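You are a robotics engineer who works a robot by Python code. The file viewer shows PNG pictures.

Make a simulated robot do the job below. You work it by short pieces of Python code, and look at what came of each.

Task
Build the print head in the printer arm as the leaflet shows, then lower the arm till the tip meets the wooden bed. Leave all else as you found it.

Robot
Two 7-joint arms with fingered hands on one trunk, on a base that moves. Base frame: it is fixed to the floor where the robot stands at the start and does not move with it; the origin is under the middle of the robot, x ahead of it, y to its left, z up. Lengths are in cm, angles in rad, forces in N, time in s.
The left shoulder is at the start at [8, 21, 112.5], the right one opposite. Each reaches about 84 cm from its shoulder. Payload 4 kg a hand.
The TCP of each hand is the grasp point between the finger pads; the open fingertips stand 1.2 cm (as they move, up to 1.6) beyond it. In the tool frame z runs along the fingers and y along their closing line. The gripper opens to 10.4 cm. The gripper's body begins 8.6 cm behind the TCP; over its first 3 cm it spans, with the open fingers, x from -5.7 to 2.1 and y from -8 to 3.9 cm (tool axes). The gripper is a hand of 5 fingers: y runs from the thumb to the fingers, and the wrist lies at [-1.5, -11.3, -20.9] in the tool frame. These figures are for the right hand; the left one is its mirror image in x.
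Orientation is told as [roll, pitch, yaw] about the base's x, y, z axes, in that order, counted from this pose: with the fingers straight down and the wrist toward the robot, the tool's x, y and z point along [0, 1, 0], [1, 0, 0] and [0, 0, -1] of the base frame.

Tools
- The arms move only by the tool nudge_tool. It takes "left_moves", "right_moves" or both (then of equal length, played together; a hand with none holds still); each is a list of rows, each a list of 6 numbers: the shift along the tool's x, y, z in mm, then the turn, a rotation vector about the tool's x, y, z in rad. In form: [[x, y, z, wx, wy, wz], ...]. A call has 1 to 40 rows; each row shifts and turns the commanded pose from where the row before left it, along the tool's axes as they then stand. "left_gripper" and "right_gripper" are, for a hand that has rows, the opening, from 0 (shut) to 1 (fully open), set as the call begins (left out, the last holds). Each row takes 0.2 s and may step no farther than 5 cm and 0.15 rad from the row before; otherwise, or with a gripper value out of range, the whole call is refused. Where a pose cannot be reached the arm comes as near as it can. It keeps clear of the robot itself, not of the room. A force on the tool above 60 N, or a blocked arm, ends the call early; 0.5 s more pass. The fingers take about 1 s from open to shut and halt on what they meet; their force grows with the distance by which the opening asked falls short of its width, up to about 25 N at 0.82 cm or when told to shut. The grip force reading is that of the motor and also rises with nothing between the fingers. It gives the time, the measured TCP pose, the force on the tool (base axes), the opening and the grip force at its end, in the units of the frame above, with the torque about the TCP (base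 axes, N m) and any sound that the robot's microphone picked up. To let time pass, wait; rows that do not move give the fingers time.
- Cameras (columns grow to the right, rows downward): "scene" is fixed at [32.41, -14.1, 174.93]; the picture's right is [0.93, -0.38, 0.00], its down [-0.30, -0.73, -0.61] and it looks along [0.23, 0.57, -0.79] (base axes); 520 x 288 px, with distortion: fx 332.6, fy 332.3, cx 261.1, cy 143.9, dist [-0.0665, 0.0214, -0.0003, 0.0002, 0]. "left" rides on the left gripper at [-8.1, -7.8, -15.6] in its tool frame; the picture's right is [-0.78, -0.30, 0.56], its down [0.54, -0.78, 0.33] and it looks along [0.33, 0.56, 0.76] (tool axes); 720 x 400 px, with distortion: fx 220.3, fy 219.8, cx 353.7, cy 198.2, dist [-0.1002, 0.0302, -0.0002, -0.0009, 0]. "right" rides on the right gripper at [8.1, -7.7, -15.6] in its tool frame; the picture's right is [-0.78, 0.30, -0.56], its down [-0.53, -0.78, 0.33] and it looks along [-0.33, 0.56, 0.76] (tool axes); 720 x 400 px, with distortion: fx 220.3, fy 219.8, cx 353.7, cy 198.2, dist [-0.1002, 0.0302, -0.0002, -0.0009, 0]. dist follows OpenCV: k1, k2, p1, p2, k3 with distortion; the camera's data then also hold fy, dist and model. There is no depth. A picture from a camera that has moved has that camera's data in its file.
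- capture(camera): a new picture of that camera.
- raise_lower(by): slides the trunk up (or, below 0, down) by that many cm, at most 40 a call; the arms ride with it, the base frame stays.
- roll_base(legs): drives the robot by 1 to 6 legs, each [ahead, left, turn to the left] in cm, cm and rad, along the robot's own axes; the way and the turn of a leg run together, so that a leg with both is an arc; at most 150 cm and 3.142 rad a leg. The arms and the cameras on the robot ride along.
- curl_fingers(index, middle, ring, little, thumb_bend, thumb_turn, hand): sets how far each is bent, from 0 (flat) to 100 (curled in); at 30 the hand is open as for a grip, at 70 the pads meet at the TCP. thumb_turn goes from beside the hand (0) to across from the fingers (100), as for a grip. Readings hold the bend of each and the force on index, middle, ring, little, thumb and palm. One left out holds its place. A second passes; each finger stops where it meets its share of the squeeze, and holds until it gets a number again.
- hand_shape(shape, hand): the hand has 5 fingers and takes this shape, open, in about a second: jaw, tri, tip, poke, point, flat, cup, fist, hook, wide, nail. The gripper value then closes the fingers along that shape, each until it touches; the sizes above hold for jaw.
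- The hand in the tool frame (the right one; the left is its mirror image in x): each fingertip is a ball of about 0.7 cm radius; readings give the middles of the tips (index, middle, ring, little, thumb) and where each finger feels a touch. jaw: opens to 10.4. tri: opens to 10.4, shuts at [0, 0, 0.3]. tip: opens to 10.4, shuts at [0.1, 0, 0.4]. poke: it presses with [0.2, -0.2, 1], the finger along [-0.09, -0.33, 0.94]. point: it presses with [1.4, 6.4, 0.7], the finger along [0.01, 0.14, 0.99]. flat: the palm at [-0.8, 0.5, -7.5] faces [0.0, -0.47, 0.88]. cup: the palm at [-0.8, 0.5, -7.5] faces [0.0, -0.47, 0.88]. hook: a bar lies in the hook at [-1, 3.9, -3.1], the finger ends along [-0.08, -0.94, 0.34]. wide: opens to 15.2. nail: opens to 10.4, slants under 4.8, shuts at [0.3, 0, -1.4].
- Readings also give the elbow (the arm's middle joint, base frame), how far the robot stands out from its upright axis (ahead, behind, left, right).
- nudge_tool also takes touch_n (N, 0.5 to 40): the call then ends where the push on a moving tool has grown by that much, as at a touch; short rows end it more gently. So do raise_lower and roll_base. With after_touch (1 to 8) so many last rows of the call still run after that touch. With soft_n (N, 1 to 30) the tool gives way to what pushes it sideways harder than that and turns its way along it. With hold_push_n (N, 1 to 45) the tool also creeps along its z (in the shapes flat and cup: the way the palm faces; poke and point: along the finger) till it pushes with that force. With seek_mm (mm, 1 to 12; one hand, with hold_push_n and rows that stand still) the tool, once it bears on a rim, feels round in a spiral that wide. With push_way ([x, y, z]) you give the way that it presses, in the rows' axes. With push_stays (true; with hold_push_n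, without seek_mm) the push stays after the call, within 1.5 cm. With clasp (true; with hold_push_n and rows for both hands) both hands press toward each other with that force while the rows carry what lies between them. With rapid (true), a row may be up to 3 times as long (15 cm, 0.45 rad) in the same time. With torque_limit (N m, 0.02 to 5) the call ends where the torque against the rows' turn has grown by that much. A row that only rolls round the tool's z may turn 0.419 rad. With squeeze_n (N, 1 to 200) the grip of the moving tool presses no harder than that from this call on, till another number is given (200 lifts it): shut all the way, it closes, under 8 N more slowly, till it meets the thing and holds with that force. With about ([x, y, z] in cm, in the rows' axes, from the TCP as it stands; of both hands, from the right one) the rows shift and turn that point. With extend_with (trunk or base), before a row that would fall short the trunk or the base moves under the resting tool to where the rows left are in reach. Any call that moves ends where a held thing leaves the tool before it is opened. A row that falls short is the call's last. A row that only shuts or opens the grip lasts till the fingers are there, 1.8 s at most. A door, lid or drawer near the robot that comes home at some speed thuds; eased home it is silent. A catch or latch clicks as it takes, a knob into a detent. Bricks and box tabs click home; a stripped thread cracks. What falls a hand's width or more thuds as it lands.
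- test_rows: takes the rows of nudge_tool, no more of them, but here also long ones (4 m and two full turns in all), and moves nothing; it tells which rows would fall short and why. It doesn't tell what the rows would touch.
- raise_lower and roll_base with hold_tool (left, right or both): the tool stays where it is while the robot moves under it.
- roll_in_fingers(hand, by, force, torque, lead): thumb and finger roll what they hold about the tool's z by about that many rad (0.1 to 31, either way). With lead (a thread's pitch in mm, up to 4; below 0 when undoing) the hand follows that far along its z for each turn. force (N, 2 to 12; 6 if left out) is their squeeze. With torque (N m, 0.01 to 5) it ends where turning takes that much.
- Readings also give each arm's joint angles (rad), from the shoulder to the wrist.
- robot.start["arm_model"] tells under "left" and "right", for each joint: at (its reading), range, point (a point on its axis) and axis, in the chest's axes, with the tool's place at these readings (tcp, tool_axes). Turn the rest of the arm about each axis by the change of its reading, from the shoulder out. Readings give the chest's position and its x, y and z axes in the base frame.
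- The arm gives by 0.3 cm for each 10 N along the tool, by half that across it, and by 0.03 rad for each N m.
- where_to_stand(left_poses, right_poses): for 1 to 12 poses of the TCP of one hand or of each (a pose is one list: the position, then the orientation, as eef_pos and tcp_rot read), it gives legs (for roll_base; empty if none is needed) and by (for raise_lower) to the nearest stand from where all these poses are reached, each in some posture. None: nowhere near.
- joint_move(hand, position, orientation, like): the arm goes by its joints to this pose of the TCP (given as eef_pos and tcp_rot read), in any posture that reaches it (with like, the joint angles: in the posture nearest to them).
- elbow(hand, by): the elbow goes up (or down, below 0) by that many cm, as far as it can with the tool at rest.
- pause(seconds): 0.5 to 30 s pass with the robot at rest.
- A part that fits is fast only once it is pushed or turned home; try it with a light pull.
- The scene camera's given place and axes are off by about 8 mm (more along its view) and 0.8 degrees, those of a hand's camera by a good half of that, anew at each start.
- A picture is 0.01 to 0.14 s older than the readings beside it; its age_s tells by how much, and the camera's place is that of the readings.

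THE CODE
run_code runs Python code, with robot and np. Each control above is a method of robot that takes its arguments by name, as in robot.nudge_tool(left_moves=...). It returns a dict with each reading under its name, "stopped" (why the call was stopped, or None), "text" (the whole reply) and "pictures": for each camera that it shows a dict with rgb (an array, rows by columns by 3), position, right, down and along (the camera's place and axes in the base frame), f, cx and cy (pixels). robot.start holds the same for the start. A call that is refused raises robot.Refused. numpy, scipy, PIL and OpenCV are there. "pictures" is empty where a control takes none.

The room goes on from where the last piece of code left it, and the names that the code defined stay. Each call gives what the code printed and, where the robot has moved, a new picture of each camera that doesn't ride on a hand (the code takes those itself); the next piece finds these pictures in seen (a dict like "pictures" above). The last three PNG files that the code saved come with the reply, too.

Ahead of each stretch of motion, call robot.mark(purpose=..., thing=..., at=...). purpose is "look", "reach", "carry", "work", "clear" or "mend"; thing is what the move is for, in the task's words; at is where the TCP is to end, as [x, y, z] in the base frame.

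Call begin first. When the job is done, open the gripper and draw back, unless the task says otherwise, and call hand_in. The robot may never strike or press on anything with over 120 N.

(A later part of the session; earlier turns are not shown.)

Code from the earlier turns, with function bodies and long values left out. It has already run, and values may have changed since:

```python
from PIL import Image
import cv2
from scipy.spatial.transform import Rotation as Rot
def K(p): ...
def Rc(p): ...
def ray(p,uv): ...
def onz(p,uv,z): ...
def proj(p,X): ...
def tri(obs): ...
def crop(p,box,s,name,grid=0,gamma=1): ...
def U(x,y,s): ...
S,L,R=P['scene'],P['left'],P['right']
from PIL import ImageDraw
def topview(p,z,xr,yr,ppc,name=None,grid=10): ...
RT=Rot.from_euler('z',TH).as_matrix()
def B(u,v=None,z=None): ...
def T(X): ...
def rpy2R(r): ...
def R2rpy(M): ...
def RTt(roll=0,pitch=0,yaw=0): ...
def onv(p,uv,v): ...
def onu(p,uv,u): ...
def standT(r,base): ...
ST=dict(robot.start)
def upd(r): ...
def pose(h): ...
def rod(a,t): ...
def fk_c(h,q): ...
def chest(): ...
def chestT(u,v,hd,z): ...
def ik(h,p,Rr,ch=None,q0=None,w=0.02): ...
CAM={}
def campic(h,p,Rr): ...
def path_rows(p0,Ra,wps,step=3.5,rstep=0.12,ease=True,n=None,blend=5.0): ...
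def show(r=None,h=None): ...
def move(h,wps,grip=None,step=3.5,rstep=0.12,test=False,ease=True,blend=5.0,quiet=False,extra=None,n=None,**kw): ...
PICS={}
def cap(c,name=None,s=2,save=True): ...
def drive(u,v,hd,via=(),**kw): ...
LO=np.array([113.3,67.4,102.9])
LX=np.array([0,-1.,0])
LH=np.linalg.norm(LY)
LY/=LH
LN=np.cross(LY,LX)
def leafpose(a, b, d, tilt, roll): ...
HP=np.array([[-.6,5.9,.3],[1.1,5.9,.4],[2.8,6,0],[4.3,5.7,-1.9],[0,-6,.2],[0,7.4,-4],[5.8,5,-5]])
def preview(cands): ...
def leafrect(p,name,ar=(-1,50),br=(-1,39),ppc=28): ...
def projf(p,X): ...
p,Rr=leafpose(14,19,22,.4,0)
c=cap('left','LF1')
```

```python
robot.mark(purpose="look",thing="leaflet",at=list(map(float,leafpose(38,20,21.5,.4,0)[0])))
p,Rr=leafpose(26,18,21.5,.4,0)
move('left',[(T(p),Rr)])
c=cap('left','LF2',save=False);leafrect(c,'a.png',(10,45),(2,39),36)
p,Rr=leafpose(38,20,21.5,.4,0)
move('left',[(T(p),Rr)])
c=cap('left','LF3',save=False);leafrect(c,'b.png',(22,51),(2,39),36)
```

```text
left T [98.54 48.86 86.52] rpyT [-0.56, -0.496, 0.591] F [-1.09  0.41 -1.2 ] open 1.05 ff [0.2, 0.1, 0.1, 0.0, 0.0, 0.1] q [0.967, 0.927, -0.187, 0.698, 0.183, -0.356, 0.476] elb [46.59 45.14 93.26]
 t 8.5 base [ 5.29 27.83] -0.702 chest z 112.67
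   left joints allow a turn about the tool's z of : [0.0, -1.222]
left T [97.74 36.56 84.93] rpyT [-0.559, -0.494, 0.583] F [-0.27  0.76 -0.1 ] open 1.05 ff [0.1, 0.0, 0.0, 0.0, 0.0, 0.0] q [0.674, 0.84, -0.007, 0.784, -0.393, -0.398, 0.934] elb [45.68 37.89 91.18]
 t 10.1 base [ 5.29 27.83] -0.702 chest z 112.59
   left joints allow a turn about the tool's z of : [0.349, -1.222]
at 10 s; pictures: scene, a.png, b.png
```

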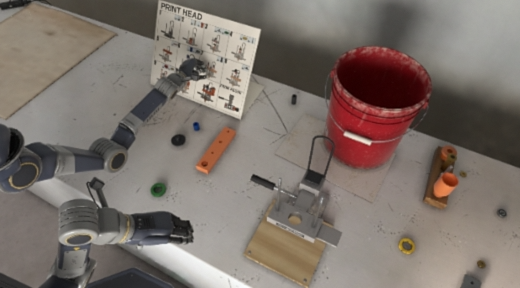

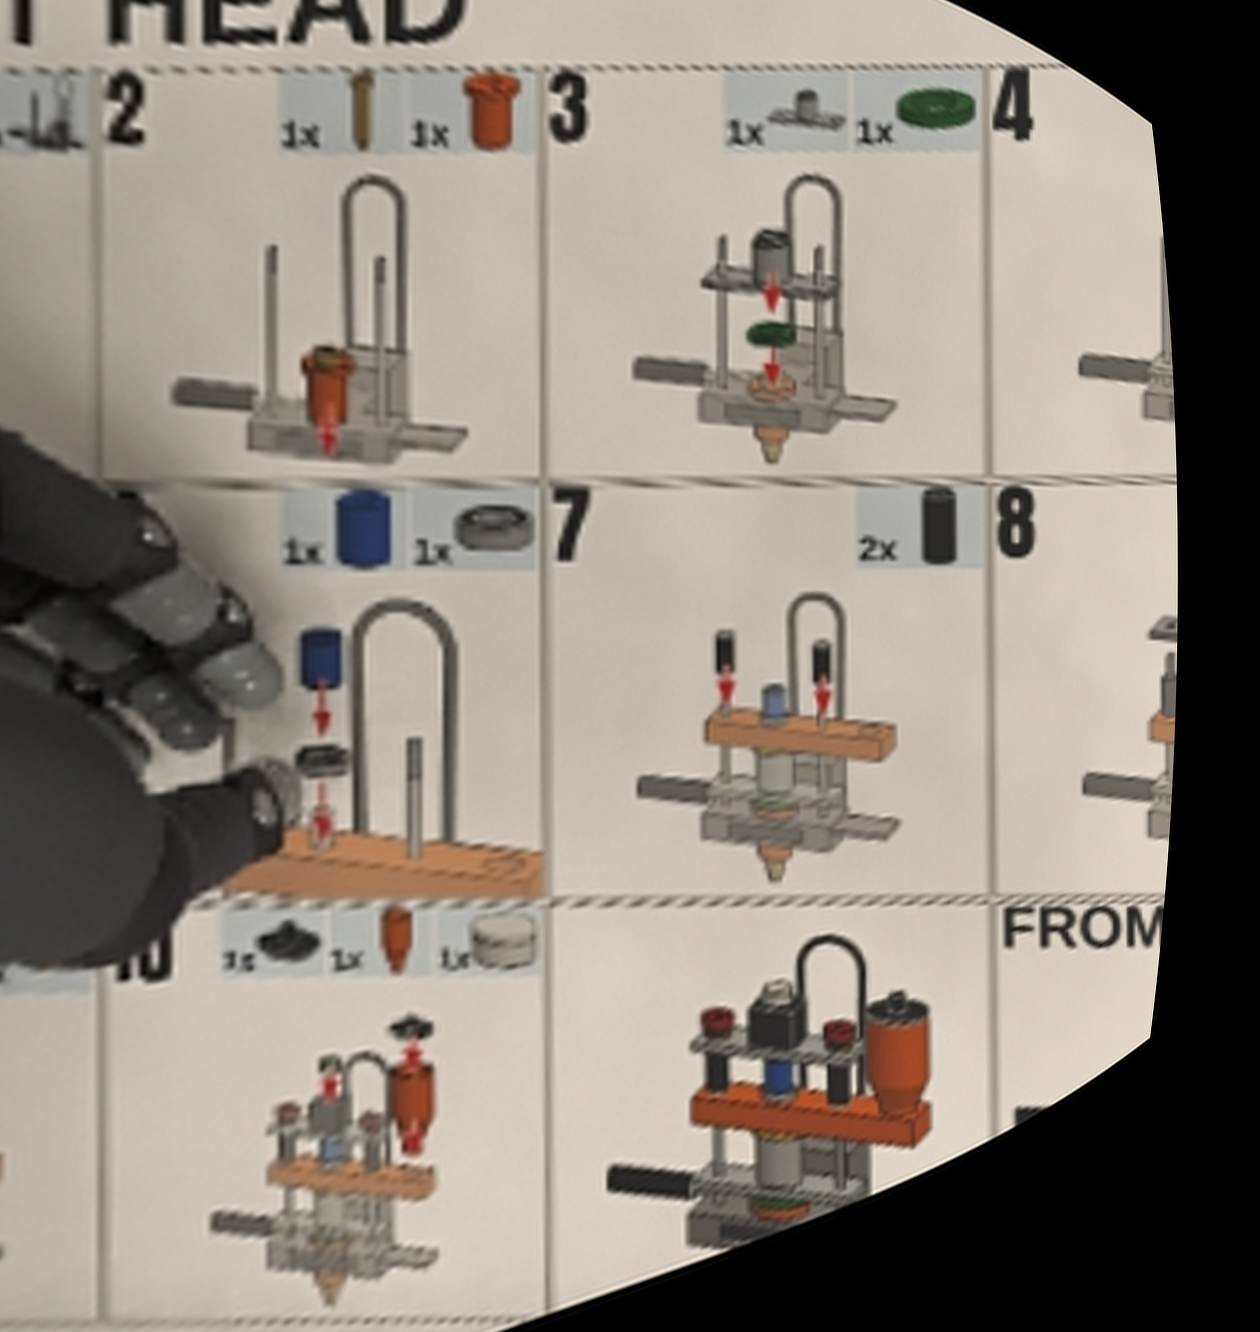

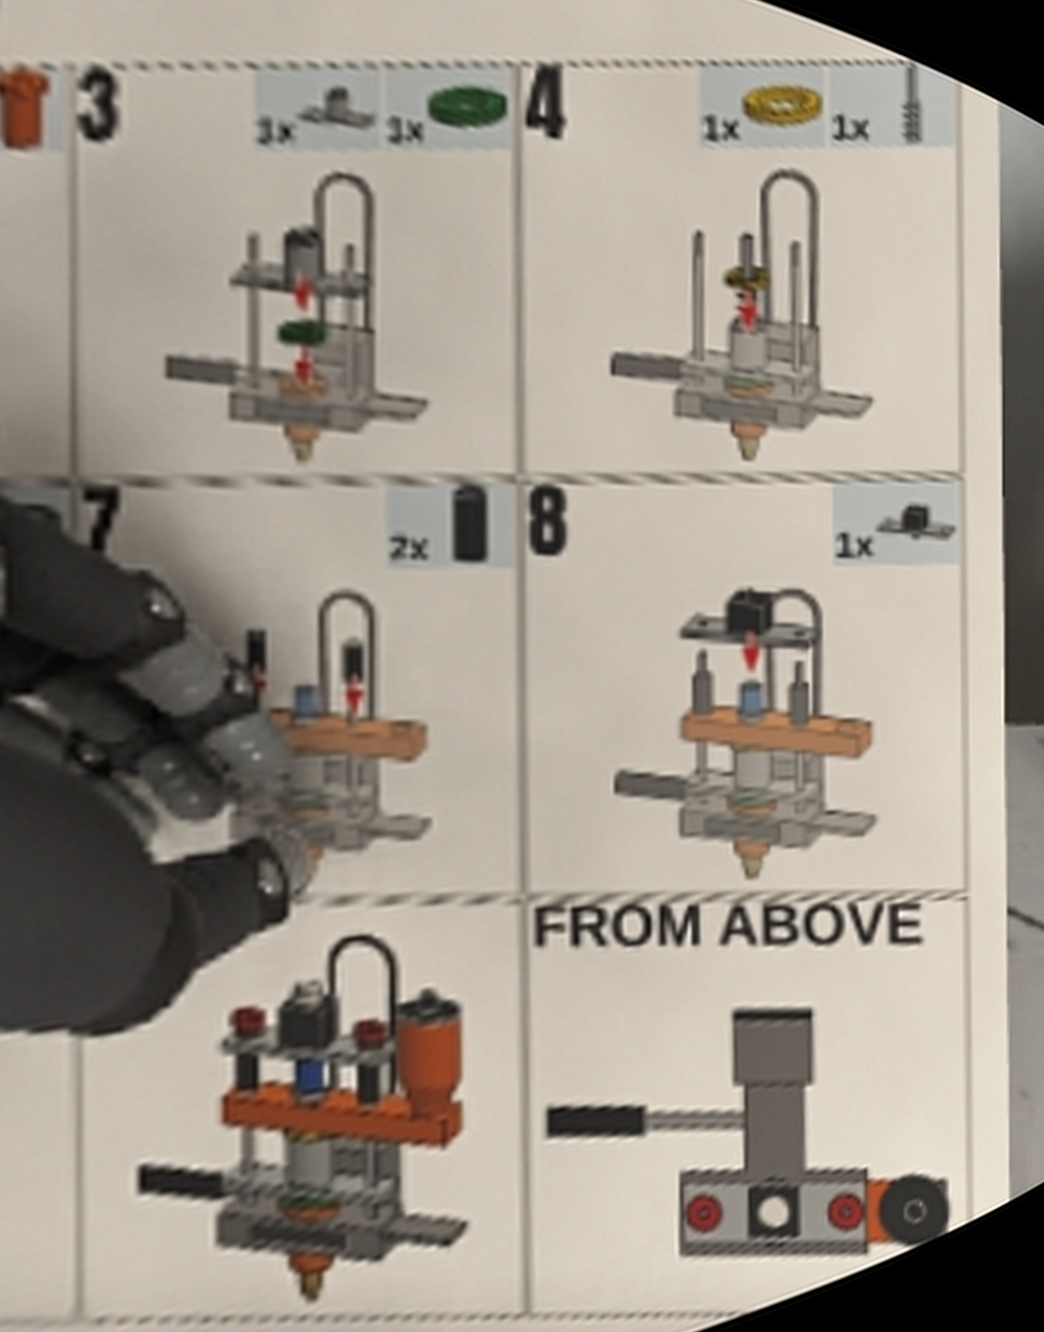

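```python
print(tri([(L,U(1414,544,2)),(R,U(173,693,2))]),tri([(L,U(1220,583,2)),(R,U(350,623,2))]),tri([(L,U(1200,714,2)),(R,U(462,666,2))]))
zb=tri([(L,U(1220,583,2)),(R,U(350,623,2))])[0][2]
a=topview(L,zb,(-40,50),(-45,45),7);b=topview(R,zb,(-40,50),(-45,45),7)
W=Image.new('RGB',(1260,630));W.paste(a,(0,0));W.paste(b,(630,0));W.save('a.png')
bx,by,bh=ST['robot x, y, heading'];Rb=Rot.from_euler('z',bh).as_matrix()
p0,Ra=pose('right')
for z in [62,70]:
  for yaw in [1.57]:
    Rr=Rb@rpy2R([0,0,yaw]);w=[(np.array([bx,by,0])+Rb@[35,-2,z],Rr),(np.array([bx,by,0])+Rb@[5,-2,z],Rr)]
    rows,ps=path_rows(p0,Ra,w[:1],step=8,rstep=.4,ease=False);r2,ps2=path_rows(w[0][0],Rr,w[1:],step=1.5,ease=False)
    print(z,len(rows),[round(float((Rb.T@(q[0]-[bx,by,0]))[0]),1) for q in ps2]);print(robot.test_rows(right_moves=rows+r2)['text'])
```

```text
(array([23.86, 12.73, 78.86]), array([3.28, 3.28])) (array([21.47,  9.07, 32.21]), array([0.61, 0.61])) (array([ 36.8 ,  24.7 , 157.75]), array([11.14, 11.14]))
62 5 [33.5, 32.0, 30.5, 29.0, 27.5, 26.0, 24.5, 23.0, 21.5, 20.0, 18.5, 17.0, 15.5, 14.0, 12.5, 11.0, 9.5, 8.0, 6.5, 5.0]
every row is in reach
right fingertips at the last pose, as now bent (base frame): [[-9.9, 28.4, 61.7], [-8.2, 28.5, 61.6], [-6.5, 28.5, 62.0], [-5.0, 28.4, 63.9], [-9.2, 16.7, 61.8]]
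70 4 [33.5, 32.0, 30.5, 29.0, 27.5, 26.0, 24.5, 23.0, 21.5, 20.0, 18.5, 17.0, 15.5, 14.0, 12.5, 11.0, 9.5, 8.0, 6.5, 5.0]
every row is in reach
right fingertips at the last pose, as now bent (base frame): [[-9.9, 28.4, 69.7], [-8.2, 28.5, 69.6], [-6.5, 28.5, 70.0], [-5.0, 28.3, 71.9], [-9.2, 16.7, 69.8]]
at 10 s; pictures: scene, a.png
```

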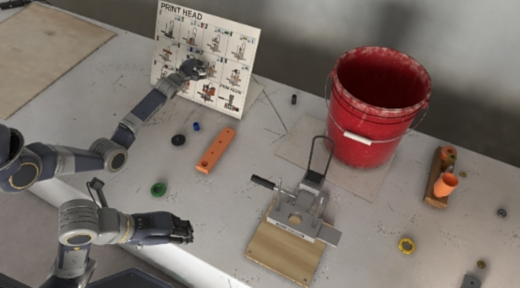

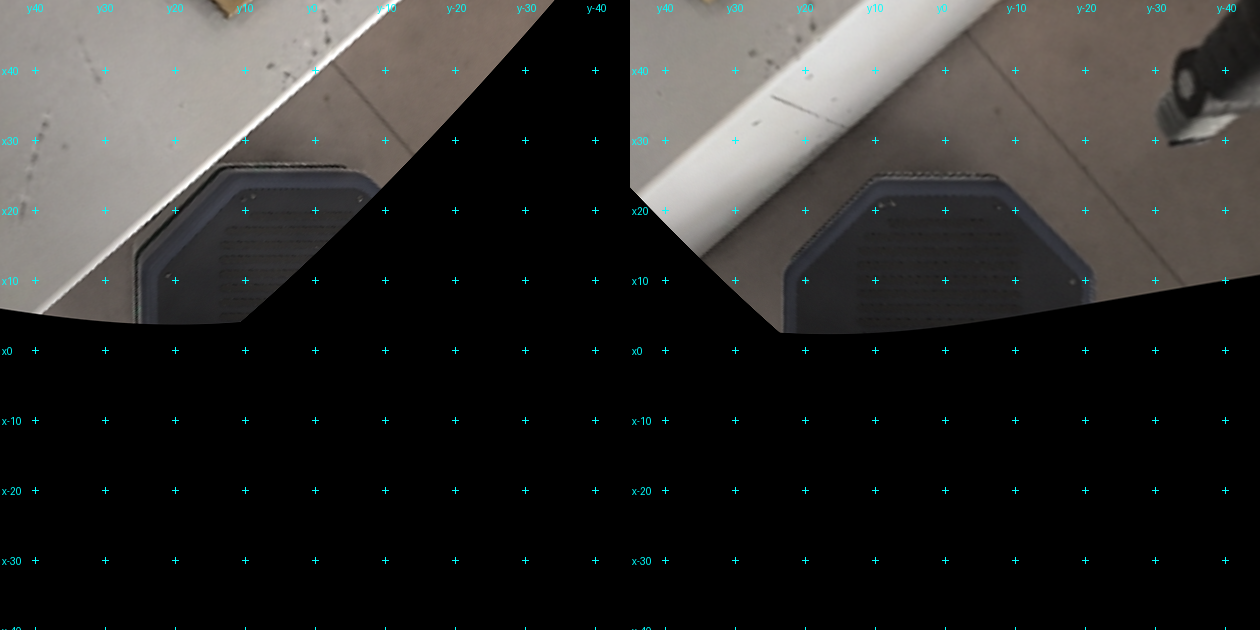

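```python
for z in [45,55,62,70,78,86]:
  for yaw,y in [(1.57,-2)]:
    Rr=Rb@rpy2R([0,-0.4 if z>75 else 0,yaw]);w=[(np.array([bx,by,0])+Rb@[25,y,z],Rr),(np.array([bx,by,0])+Rb@[-20,y,z],Rr)]
    rows,ps=path_rows(p0,Ra,w[:1],step=8,rstep=.4,ease=False);r2,ps2=path_rows(w[0][0],Rr,w[1:],step=1.5,ease=False,n=30)
    print('z',z,'first rows',len(rows),'then x=25-1.5*k');print(robot.test_rows(right_moves=rows+r2)['text'][:600])
```

```text
z 45 first rows 7 then x=25-1.5*k
right hand would fall short: row 27, 28, 29, 30, 31, 32, 33, 34, 35, 36, 37 (row 27: the arm would meet the robot's body; short by 1.3 cm and 0.0 rad; no clear posture reaches the last pose from here; it does with the base 10.0 cm ahead and 0.0 to the left and the trunk moved by -15.0; with extend_with the robot looks for a place from which the rows are in reach)
right fingertips at the last pose, as now bent (base frame): [[-34.9, 28.3, 44.7], [-33.2, 28.4, 44.6], [-31.5, 28.4, 45.0], [-30.0, 28.2, 46.9], [-34.2, 16.6, 44.8]]
z 55 first rows 6 then x=25-1.5*k
right hand would fall short: row 26, 27, 28, 29, 30, 31, 32, 33, 34, 35, 36 (row 26: the arm would meet the robot's body; short by 1.3 cm and 0.0 rad; no clear posture reaches the last pose from here; it does with the base 10.0 cm ahead and 0.0 to the left; with extend_with the robot looks for a place from which the rows are in reach)
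right fingertips at the last pose, as now bent (base frame): [[-34.9, 28.2, 54.7], [-33.2, 28.3, 54.6], [-31.5, 28.3, 55.0], [-30.0, 28.2, 56.9], [-34.2, 16.5, 54.7]]
z 62 first rows 5 then x=25-1.5*k
right hand would fall short: row 25, 26, 27, 28, 29, 30, 31, 32, 33, 34, 35 (row 25: the arm would meet the robot's body; short by 1.4 cm and 0.0 rad; no clear posture reaches the last pose from here; it does with the base 10.0 cm ahead and 0.0 to the left; with extend_with the robot looks for a place from which the rows are in reach)
right fingertips at the last pose, as now bent (base frame): [[-34.9, 28.2, 61.7], [-33.2, 28.3, 61.6], [-31.5, 28.3, 62.0], [-30.0, 28.1, 63.9], [-34.2, 16.5, 61.8]]
z 70 first rows 4 then x=25-1.5*k
right hand would fall short: row 24, 25, 26, 27, 28, 29, 30, 31, 32, 33, 34 (row 24: the arm would meet the robot's body; short by 1.3 cm and 0.0 rad; no clear posture reaches the last pose from here; it does with the base 10.0 cm ahead and 0.0 to the left; with extend_with the robot looks for a place from which the rows are in reach)
right fingertips at the last pose, as now bent (base frame): [[-34.9, 28.2, 69.7], [-33.2, 28.3, 69.6], [-31.5, 28.3, 70.0], [-30.0, 28.1, 71.9], [-34.2, 16.5, 69.8]]
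z 78 first rows 5 then x=25-1.5*k
right hand would fall short: row 25, 26, 27, 28, 29, 30, 31, 32, 33, 34, 35 (row 25: the arm would meet the robot's body; short by 1.3 cm and 0.0 rad; no clear posture reaches the last pose from here; it does with the base 10.0 cm ahead and 0.0 to the left; with extend_with the robot looks for a place from which the rows are in reach)
right fingertips at the last pose, as now bent (base frame): [[-34.9, 27.9, 80.0], [-33.2, 28.0, 79.9], [-31.5, 27.9, 80.3], [-30.0, 26.9, 82.0], [-34.2, 17.1, 75.5]]
z 86 first rows 5 then x=25-1.5*k
right hand would fall short: row 12, 13, 14, 15, 16, 17, 18, 19, 20, 21, 22, 23, 24, 25, 26, 27, 28, 29, 30, 31, 32, 33, 34, 35 (row 12: the arm would meet the robot's body; short by 0.8 cm and 0.0 rad; no clear posture reaches the last pose from here; it does with the base 10.0 cm ahead and 0.0 to the left; with extend_with the robot looks for a place from which the rows are in reach)
right fingertips at the last pose, as now bent (base frame): [[-34.9, 27.8, 88.0], [-33.2, 28.0, 87.9], [-31.5, 27.8, 88.3], [-30.0, 26.9, 90.0], [-34.2, 17.0, 83.5]]
at 10 s; pictures: scene
```

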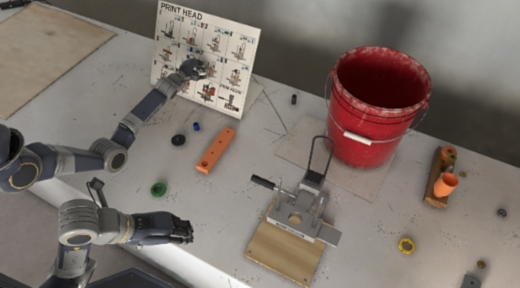

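```python
import time
R1=PICS['R1']
print('floor obj',T(onz(R1,U(965,790,2),0)),T(onz(R1,U(965,790,2),30)),T(onz(R1,U(950,755,2),0)),'baseboard',T(onz(R1,U(1400,565,2),5)), 'apron',onu(R1,U(300,575,2),36.7),onu(R1,U(300,530,2),36.7),onu(R,U(300,548,2),36.7))
crop(R1,(400,240,720,400),4,'a.png',gamma=.7)
def lookpose(h,c,along,roll=0):
    z=np.array(along,float);z/=np.linalg.norm(z);x=np.cross(z,[0,0,1.]);x/=np.linalg.norm(x);y=np.cross(z,x)
    M=np.stack([x,y,z],1)@Rot.from_euler('z',roll).as_matrix();Rr=RT@M@CAM[h][1].T;return B(c)-Rr@CAM[h][0],Rr
for c,al,ro in [((12,0,74),(.3,-.8,-.5),0),((12,0,74),(.3,-.8,-.5),0.5),((14,0,72),(.2,-.8,-.55),0.5),((16,0,70),(.2,-.8,-.55),0.5)]:
    p,Rr=lookpose('right',c,al,ro);print(T(p),R2rpy(RT.T@Rr),ik('right',p,Rr))
```

```text
floor obj [-107.58 -145.19    0.  ] [ -70.91 -102.89   30.  ] [ -93.54 -143.14    0.  ] baseboard [2534.57 7510.82    5.  ] apron [ 36.7   32.55 -13.42] [36.7  21.15 65.25] [36.7   2.54 -2.84]
[ 17.12 -13.59  61.33] [ 0.75 -0.4  -1.54] (array([-1.02, -0.65,  0.21,  1.44, -1.57, -0.92,  2.99]), np.float64(0.5848934303396944), array([-21.32,   1.02,  89.92]), array([ 1.73,  2.07, 70.63]))
[ 18.81 -13.2   61.72] [ 1.14 -0.19 -1.91] (array([-0.37, -0.51, -0.03,  1.52, -1.57, -0.76,  2.99]), np.float64(4.994400225180987), array([-17.92,  12.04,  87.37]), array([ 7.41,  4.35, 73.09]))
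[ 19.09 -13.16  58.87] [ 1.11 -0.14 -2.02] (array([-0.16, -0.44, -0.17,  1.41, -1.57, -0.78,  2.99]), np.float64(4.7950514712128305), array([-14.96,  14.03,  86.25]), array([ 9.52,  4.95, 71.31]))
[ 21.09 -13.16  56.87] [ 1.11 -0.14 -2.02] (array([-0.1 , -0.36, -0.23,  1.32, -1.57, -0.78,  2.99]), np.float64(5.167932462804475), array([-12.89,  13.4 ,  85.2 ]), array([11.5 ,  4.77, 69.85]))
at 10 s; pictures: a.png
```

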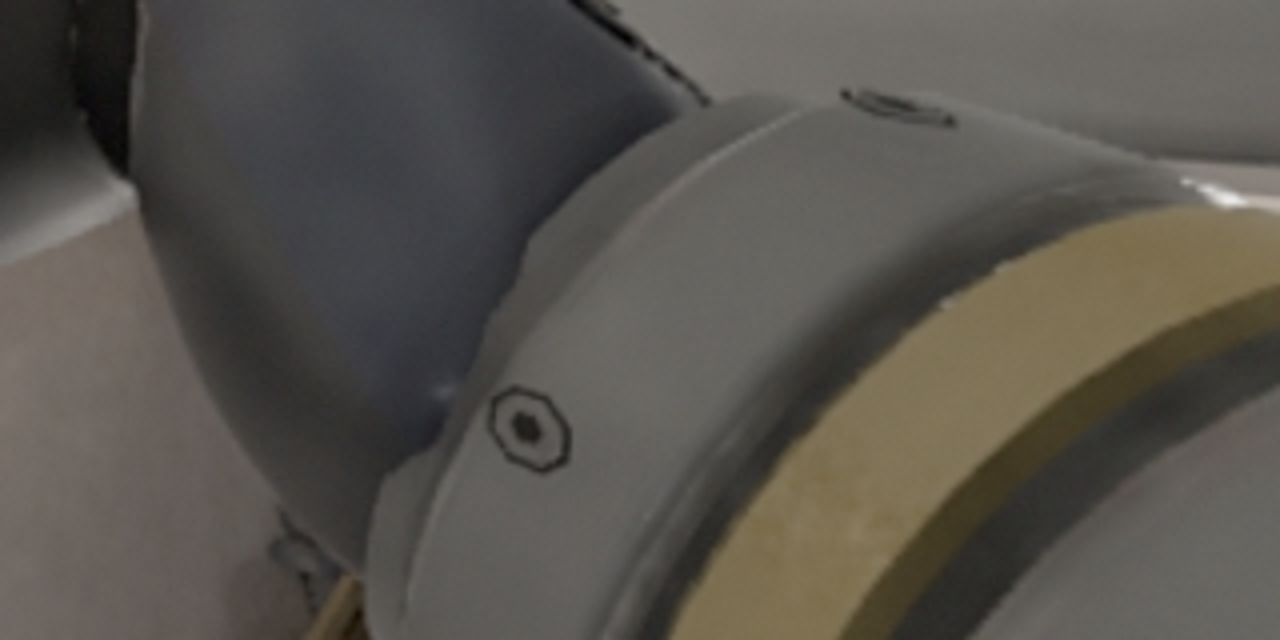

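```python
def move2(wl,wr,gl=None,gr=None,step=3.5,rstep=0.12,test=False,quiet=False,blend=5.0,**kw):
    W={'left':[(B(w[0]),w[1]) for w in wl],'right':[(B(w[0]),w[1]) for w in wr]}
    n=max(len(path_rows(*pose(h),W[h],step,rstep)[0]) for h in W)
    rows={h:path_rows(*pose(h),W[h],step,rstep,n=n,blend=blend)[0] for h in W}
    if test: print(n,robot.test_rows(left_moves=rows['left'][:40],right_moves=rows['right'][:40])['text']);return
    if gl is not None: kw['left_gripper']=gl
    if gr is not None: kw['right_gripper']=gr
    for i in range(0,n,40):
        r=upd(robot.nudge_tool(left_moves=rows['left'][i:i+40],right_moves=rows['right'][i:i+40],**kw))
        if r['stopped']: break
    if not quiet: show(r)
    return r
wl=[((88,33,87),RTt(-.35,-.35,.35)),((74,29,88),RTt(0,0,0))]
wr=[((24,0,88),None),((23,0,62),RTt(0,-0.1,-0.5))]
move2(wl,wr,test=True)
robot.mark(purpose="look",thing="space under the table",at=list(map(float,B(23,0,62))))
move2(wl,wr,gl=0.5)
cap('left','L2');cap('right','R2')
```

```text
13 every row is in reach
left fingertips at the last pose, as now bent (base frame): [[38.6, 70.6, 87.5], [37.4, 71.9, 87.5], [36.5, 73.2, 87.9], [35.6, 74.5, 89.1], [36.3, 69.4, 87.6]]
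right fingertips at the last pose, as now bent (base frame): [[22.9, 16.9, 62.3], [23.3, 15.2, 62.2], [23.6, 13.5, 62.6], [23.6, 12.0, 64.5], [11.6, 13.8, 61.2]]
left T [74.27 28.97 87.99] rpyT [-0.008, 0.003, 0.004] F [0.35 0.1  0.3 ] open 5.1 ff [0.0, 0.0, 0.1, 0.0, 0.0, 0.0] q [0.668, 0.695, -0.241, 1.599, -0.007, -1.649, 0.278] elb [42.61 38.43 88.08]
right T [22.87  0.15 61.98] rpyT [0.001, -0.101, -0.503] F [ 0.29 -0.12 -0.2 ] open 10.37 ff [0.1, 0.0, 0.0, 0.1, 0.1, 0.0] q [-1.506, -0.627, 0.391, 1.829, -0.524, -0.887, 1.292] elb [-16.14  -6.42  89.49]
 t 14.0 base [ 5.29 27.83] -0.702 chest z 112.48
   left joints allow a turn about the tool's z of : [2.443, -2.094]
   right joints allow a turn about the tool's z of : [4.363, -0.698]
at 14 s; pictures: scene, L2.png, R2.png
```

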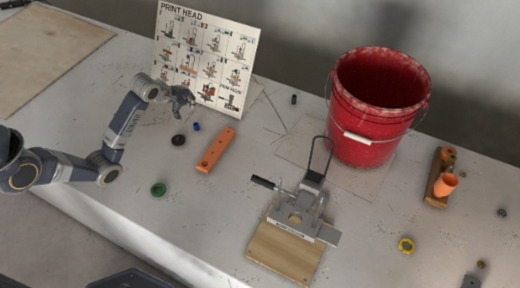

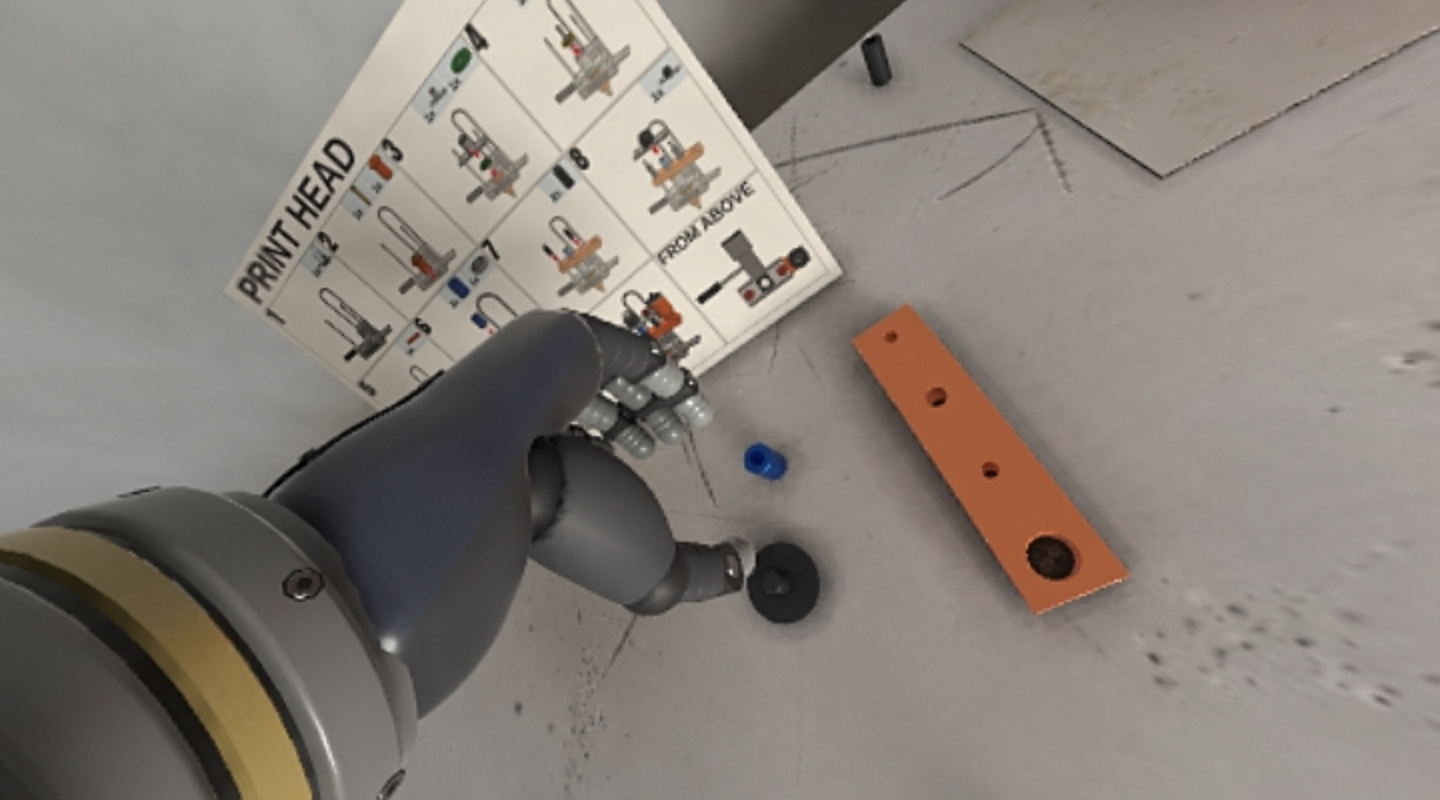

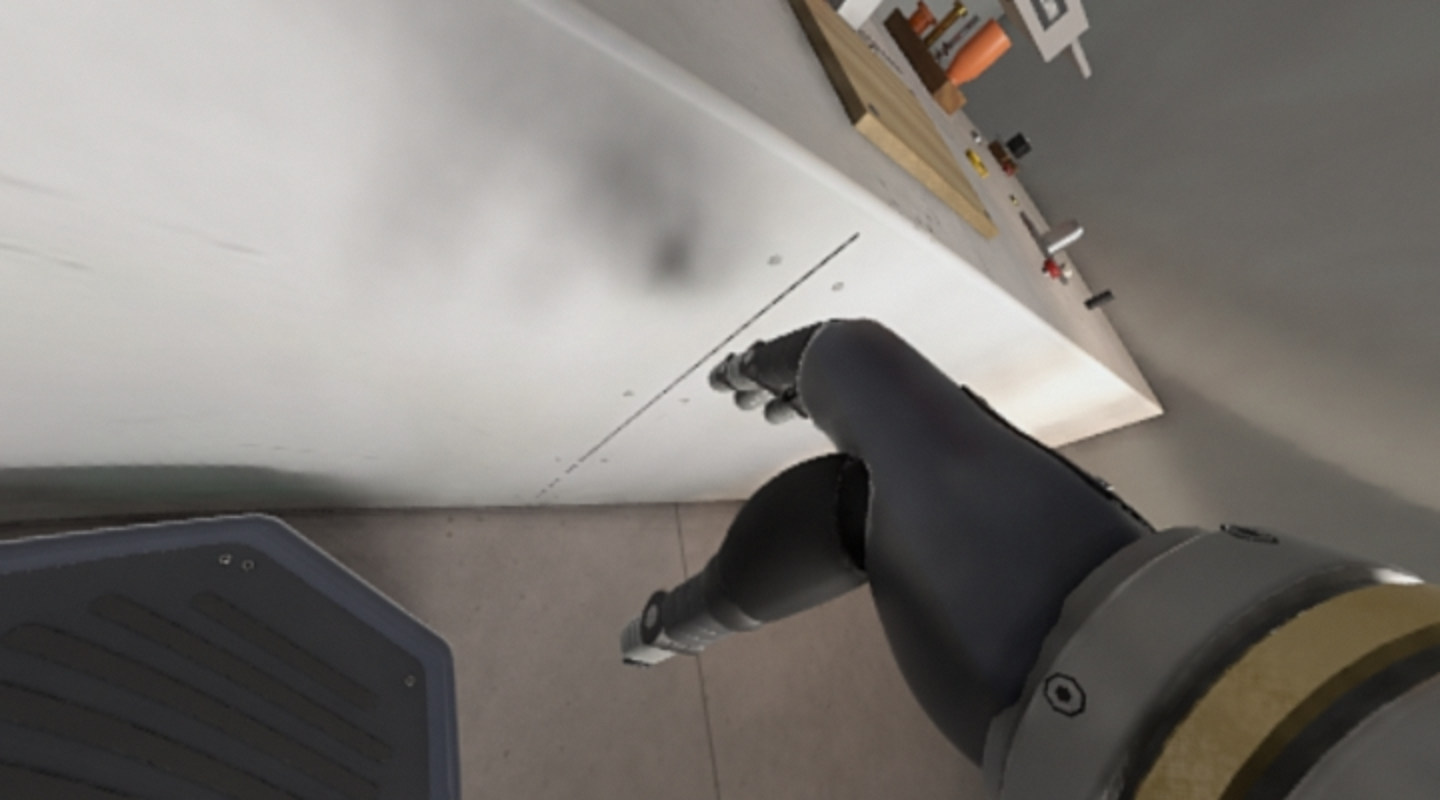

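```python
L1,L2,R1,R2,S1=[PICS[k] for k in['L1','L2','R1','R2','S1']]
def tt(name,obs): X,e=tri(obs);print(name,T(X),e);return T(X)
tt('spacer top',[(S1,U(882,287,3)),(L2,U(872,41,2)),(L1,U(649,247,2))])
tt('spacer base',[(S1,U(881,309,3)),(L2,U(881,80,2)),(L1,U(661,260,2))])
tt('sleeve top',[(S1,(400+395/8-.5,130+168/8-.5)),(L,(330+280/12-.5,495/12-.5)),(R1,U(786,75,2)),(R2,U(927,10,2))])
tt('nozzle top',[(S1,(400+420/8-.5,130+212/8-.5)),(L,(330+333/12-.5,352/12-.5)),(R2,U(962,8,2))])
tt('auger top',[(S1,(400+410/8-.5,130+295/8-.5)),(L,(330+458/12-.5,292/12-.5))])
tt('hopper top',[(S1,(400+402/8-.5,130+397/8-.5)),(L,(330+630/12-.5,190/12-.5)),(R,(300+392/7-.5,118/7-.5))])
def hl(p,uv):
    o,d=ray(p,uv);return T(o)[:2],T(d)[:2]
def x2(a,b):
    t=np.linalg.solve(np.c_[a[1],-b[1]],b[0]-a[0]);return a[0]+t[0]*a[1]
print('room corner',x2(hl(R,U(775,22,2)),hl(L,U(697,27,2))),x2(hl(R1,U(850,37,2)),hl(R,U(775,22,2))),x2(hl(R1,U(850,37,2)),hl(L,U(697,27,2))))
print('counter foot',T(onz(R2,U(500,506,2),0)),T(onz(R2,U(740,501,2),0)),T(onz(R2,U(1060,445,2),0)), 'wall foot?',T(onz(R2,U(1300,460,2),0)))
print('counter foot',T(onz(R,U(300,548,2),0)),T(onz(R1,U(300,575,2),0)))
tt('counter corner',[(R,U(972,367,2)),(R1,U(1015,380,2)),(R2,U(1163,410,2))])
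print('socket',T(onu(PICS['LF1'],U(303,405,2),140)))
crop(R2,(380,0,720,300),4,'a.png',gamma=.8)
crop(PICS['LF1'],(0,60,330,300),4,'b.png',gamma=.8)
```

```text
spacer top [112.74   2.78  74.83] [0.73 0.19 0.55]
spacer base [113.24   2.79  70.34] [0.46 0.34 0.22]
sleeve top [111.04 -61.19  77.05] [0.62 0.62 0.46 0.38]
nozzle top [105.35 -61.38  81.13] [0.43 0.1  0.45]
auger top [100.02 -61.07  81.94] [0.09 0.09]
hopper top [ 93.8  -61.19  82.66] [0.19 0.34 0.39]
room corner [ 184.8  -145.06] [ 183.5  -143.98] [ 212.74 -174.37]
counter foot [35.6  -4.99  0.  ] [ 35.29 -57.1    0.  ] [  63.01 -375.15    0.  ] wall foot? [   8.66 1611.24    0.  ]
counter foot [36.43  2.15  0.  ] [36.09 30.65  0.  ]
counter corner [  36.09 -134.54   70.78] [0.15 0.16 0.05]
socket [243.81  68.88  62.31]
at 14 s; pictures: a.png, b.png
```

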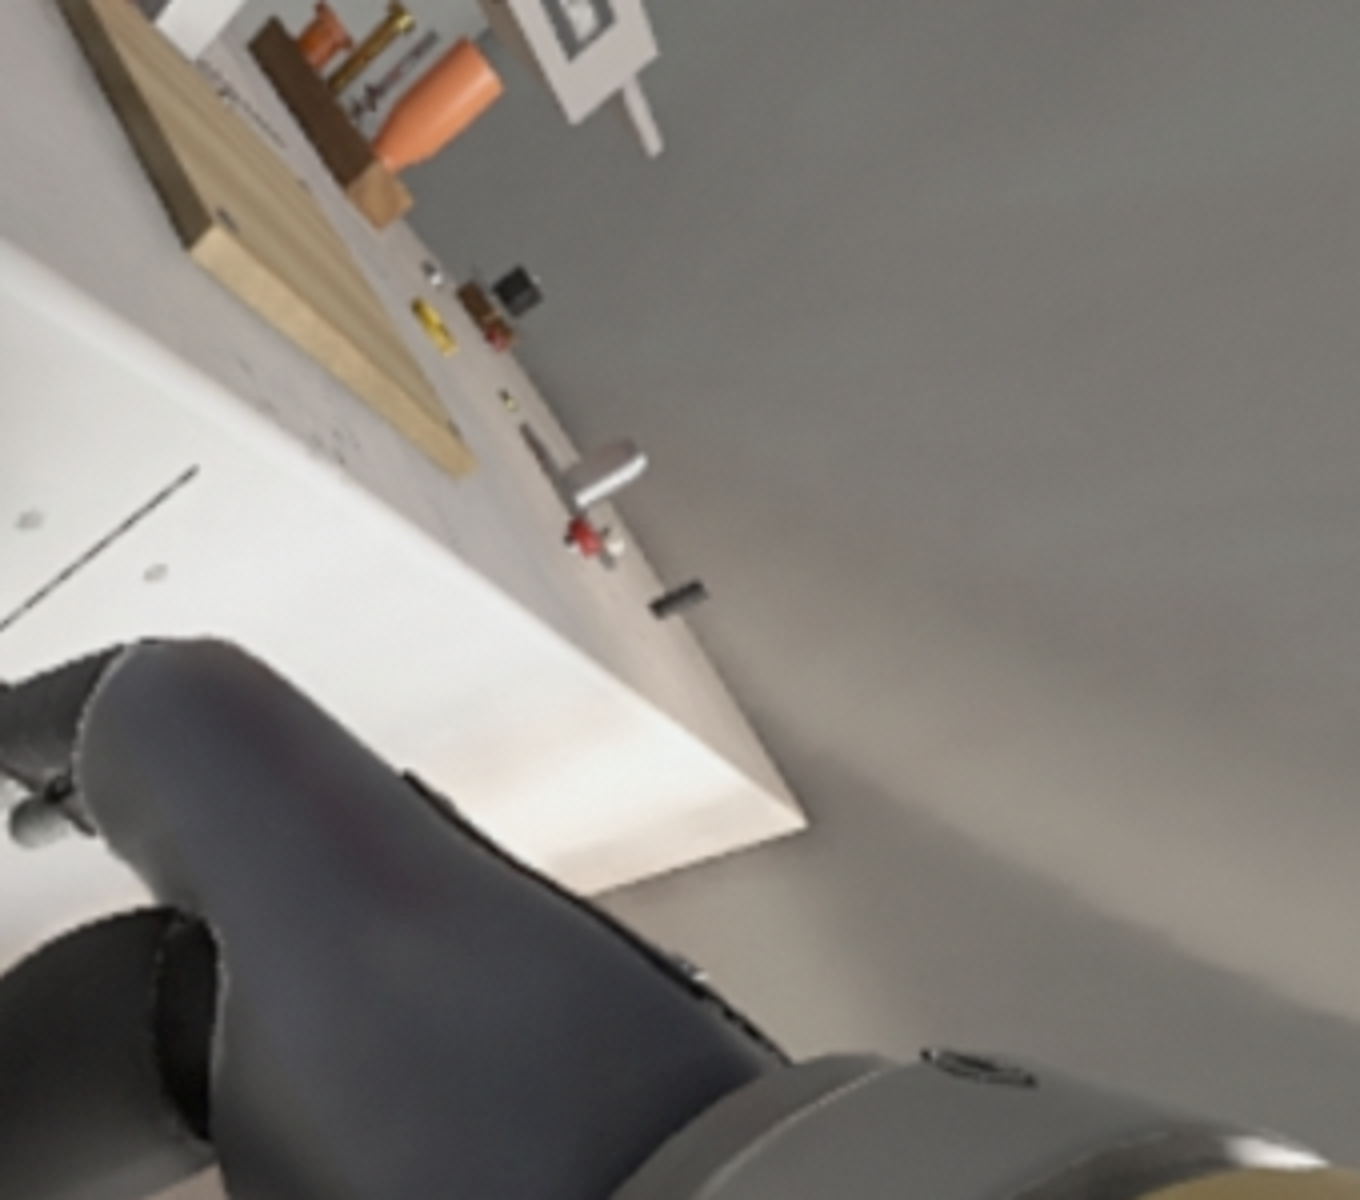

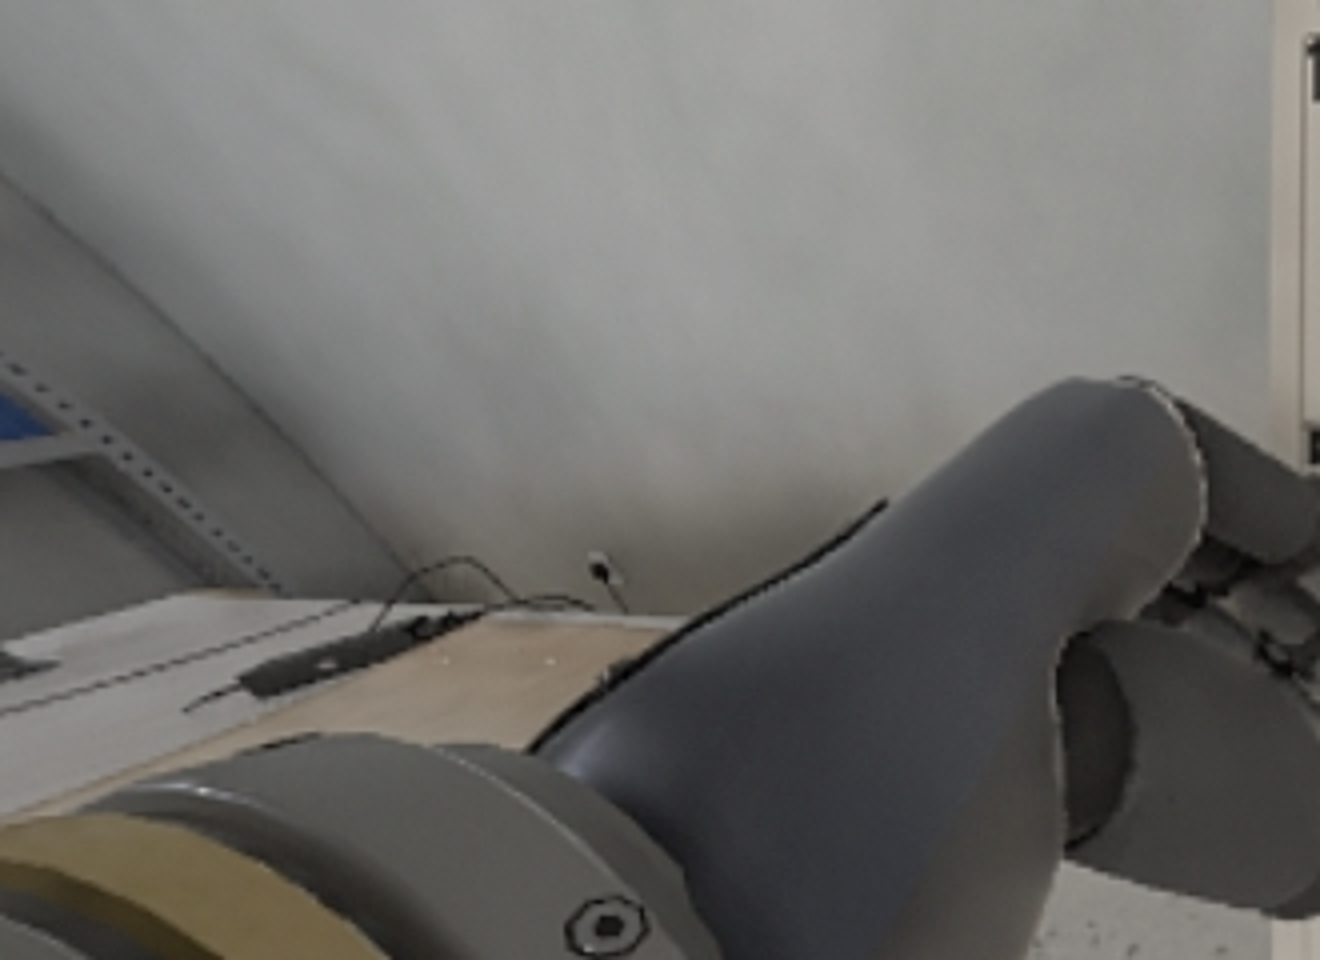

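```python
def toolpic(h,p):
    d=dict(p);M=CAM[h][1];d.update(position=np.array([-8.1,-7.8,-15.6]) if h=='left' else np.array([8.1,-7.7,-15.6]),right=M[:,0],down=M[:,1],along=M[:,2]);return d
def onx(p,uv,x):
    o,d=ray(p,uv);return o+d*(x-o[0])/d[0]
def planeview(p,O,ex,ey,xr,yr,ppc,grid=2,gamma=1):
    A,Bb=np.meshgrid(np.arange(*xr,1/ppc),np.arange(*yr,1/ppc));X=np.array(O)+A.reshape(-1,1)*np.array(ex)+Bb.reshape(-1,1)*np.array(ey)
    uv=projf(p,X);a=cv2.remap(p['rgb'],uv[:,0].reshape(A.shape).astype('f4'),uv[:,1].reshape(A.shape).astype('f4'),cv2.INTER_CUBIC)
    if gamma!=1:a=(255*(a/255.)**gamma).astype(np.uint8)
    im=Image.fromarray(a);d=ImageDraw.Draw(im)
    if grid:
        for gx in np.arange(np.ceil(xr[0]/grid)*grid,xr[1],grid):
            d.text(((gx-xr[0])*ppc-6,2),f'{gx:g}',fill=(0,255,255))
            for gy in np.arange(np.ceil(yr[0]/grid)*grid,yr[1],grid):
                a,b=(gx-xr[0])*ppc,(gy-yr[0])*ppc;d.line([a-2,b,a+2,b],fill=(0,255,255));d.line([a,b-2,a,b+2],fill=(0,255,255))
        for gy in np.arange(np.ceil(yr[0]/grid)*grid,yr[1],grid): d.text((2,(gy-yr[0])*ppc-5),f'{gy:g}',fill=(0,255,255))
    return im
def side(ims,name):
    W=Image.new('RGB',(sum(i.width for i in ims),max(i.height for i in ims)));x=0
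    for i in ims: W.paste(i,(x,0));x+=i.width
    W.save(name)
side([planeview(toolpic('left',q),[-0.6,0,0],[0,1,0],[0,0,1],(-11,9),(-18,3),26,gamma=.7) for q in [L,L2,PICS['LF1']]],'a.png')
print(ST['left_fingertips'],ST['left_bend'])
# base outline
def basepic(p,b):
    Rb=Rot.from_euler('z',b[2]).as_matrix();d=dict(p);d.update(position=Rb.T@(p['position']-[b[0],b[1],0]),right=Rb.T@p['right'],down=Rb.T@p['down'],along=Rb.T@p['along']);return d
b0=robot.start['robot x, y, heading'];b1=ST['robot x, y, heading']
X,e=tri([(basepic(L,b0),U(1220,583,2)),(basepic(R,b0),U(350,623,2)),(basepic(R2,b1),U(225,559,2))]);print(X,e)
X2,e=tri([(basepic(R,b0),U(462,666,2)),(basepic(R2,b1),U(410,681,2))]);print(X2,e)
X3,e=tri([(basepic(R,b0),U(173,693,2)),(basepic(L,b0),U(1200,714,2))]);print(X3,e)
side([planeview(basepic(q,b),[0,0,X[2]],[0,-1,0],[-1,0,0],(-32,32),(-34,4),11,grid=4,gamma=.7) for q,b in [(L,b0),(R,b0)]],'b.png')
planeview(basepic(R2,b1),[0,0,X[2]],[0,-1,0],[-1,0,0],(-32,32),(-34,4),16,grid=4,gamma=.7).save('c.png')
```

```text
[[-0.59, 3.3, 0.44], [1.09, 3.28, 0.45], [2.81, 3.28, 0.01], [4.25, 3.57, -1.17], [0.01, -3.4, 0.35]] [50.0, 50.0, 50.0, 50.0, 52.0, 100.0]
[20.52  8.71 27.43] [1.1  0.89 0.87]
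[19.28 -9.82 16.85] [0.18 0.18]
[ 9.37 20.88 28.74] [0.31 0.31]
at 14 s; pictures: a.png, b.png, c.png
```

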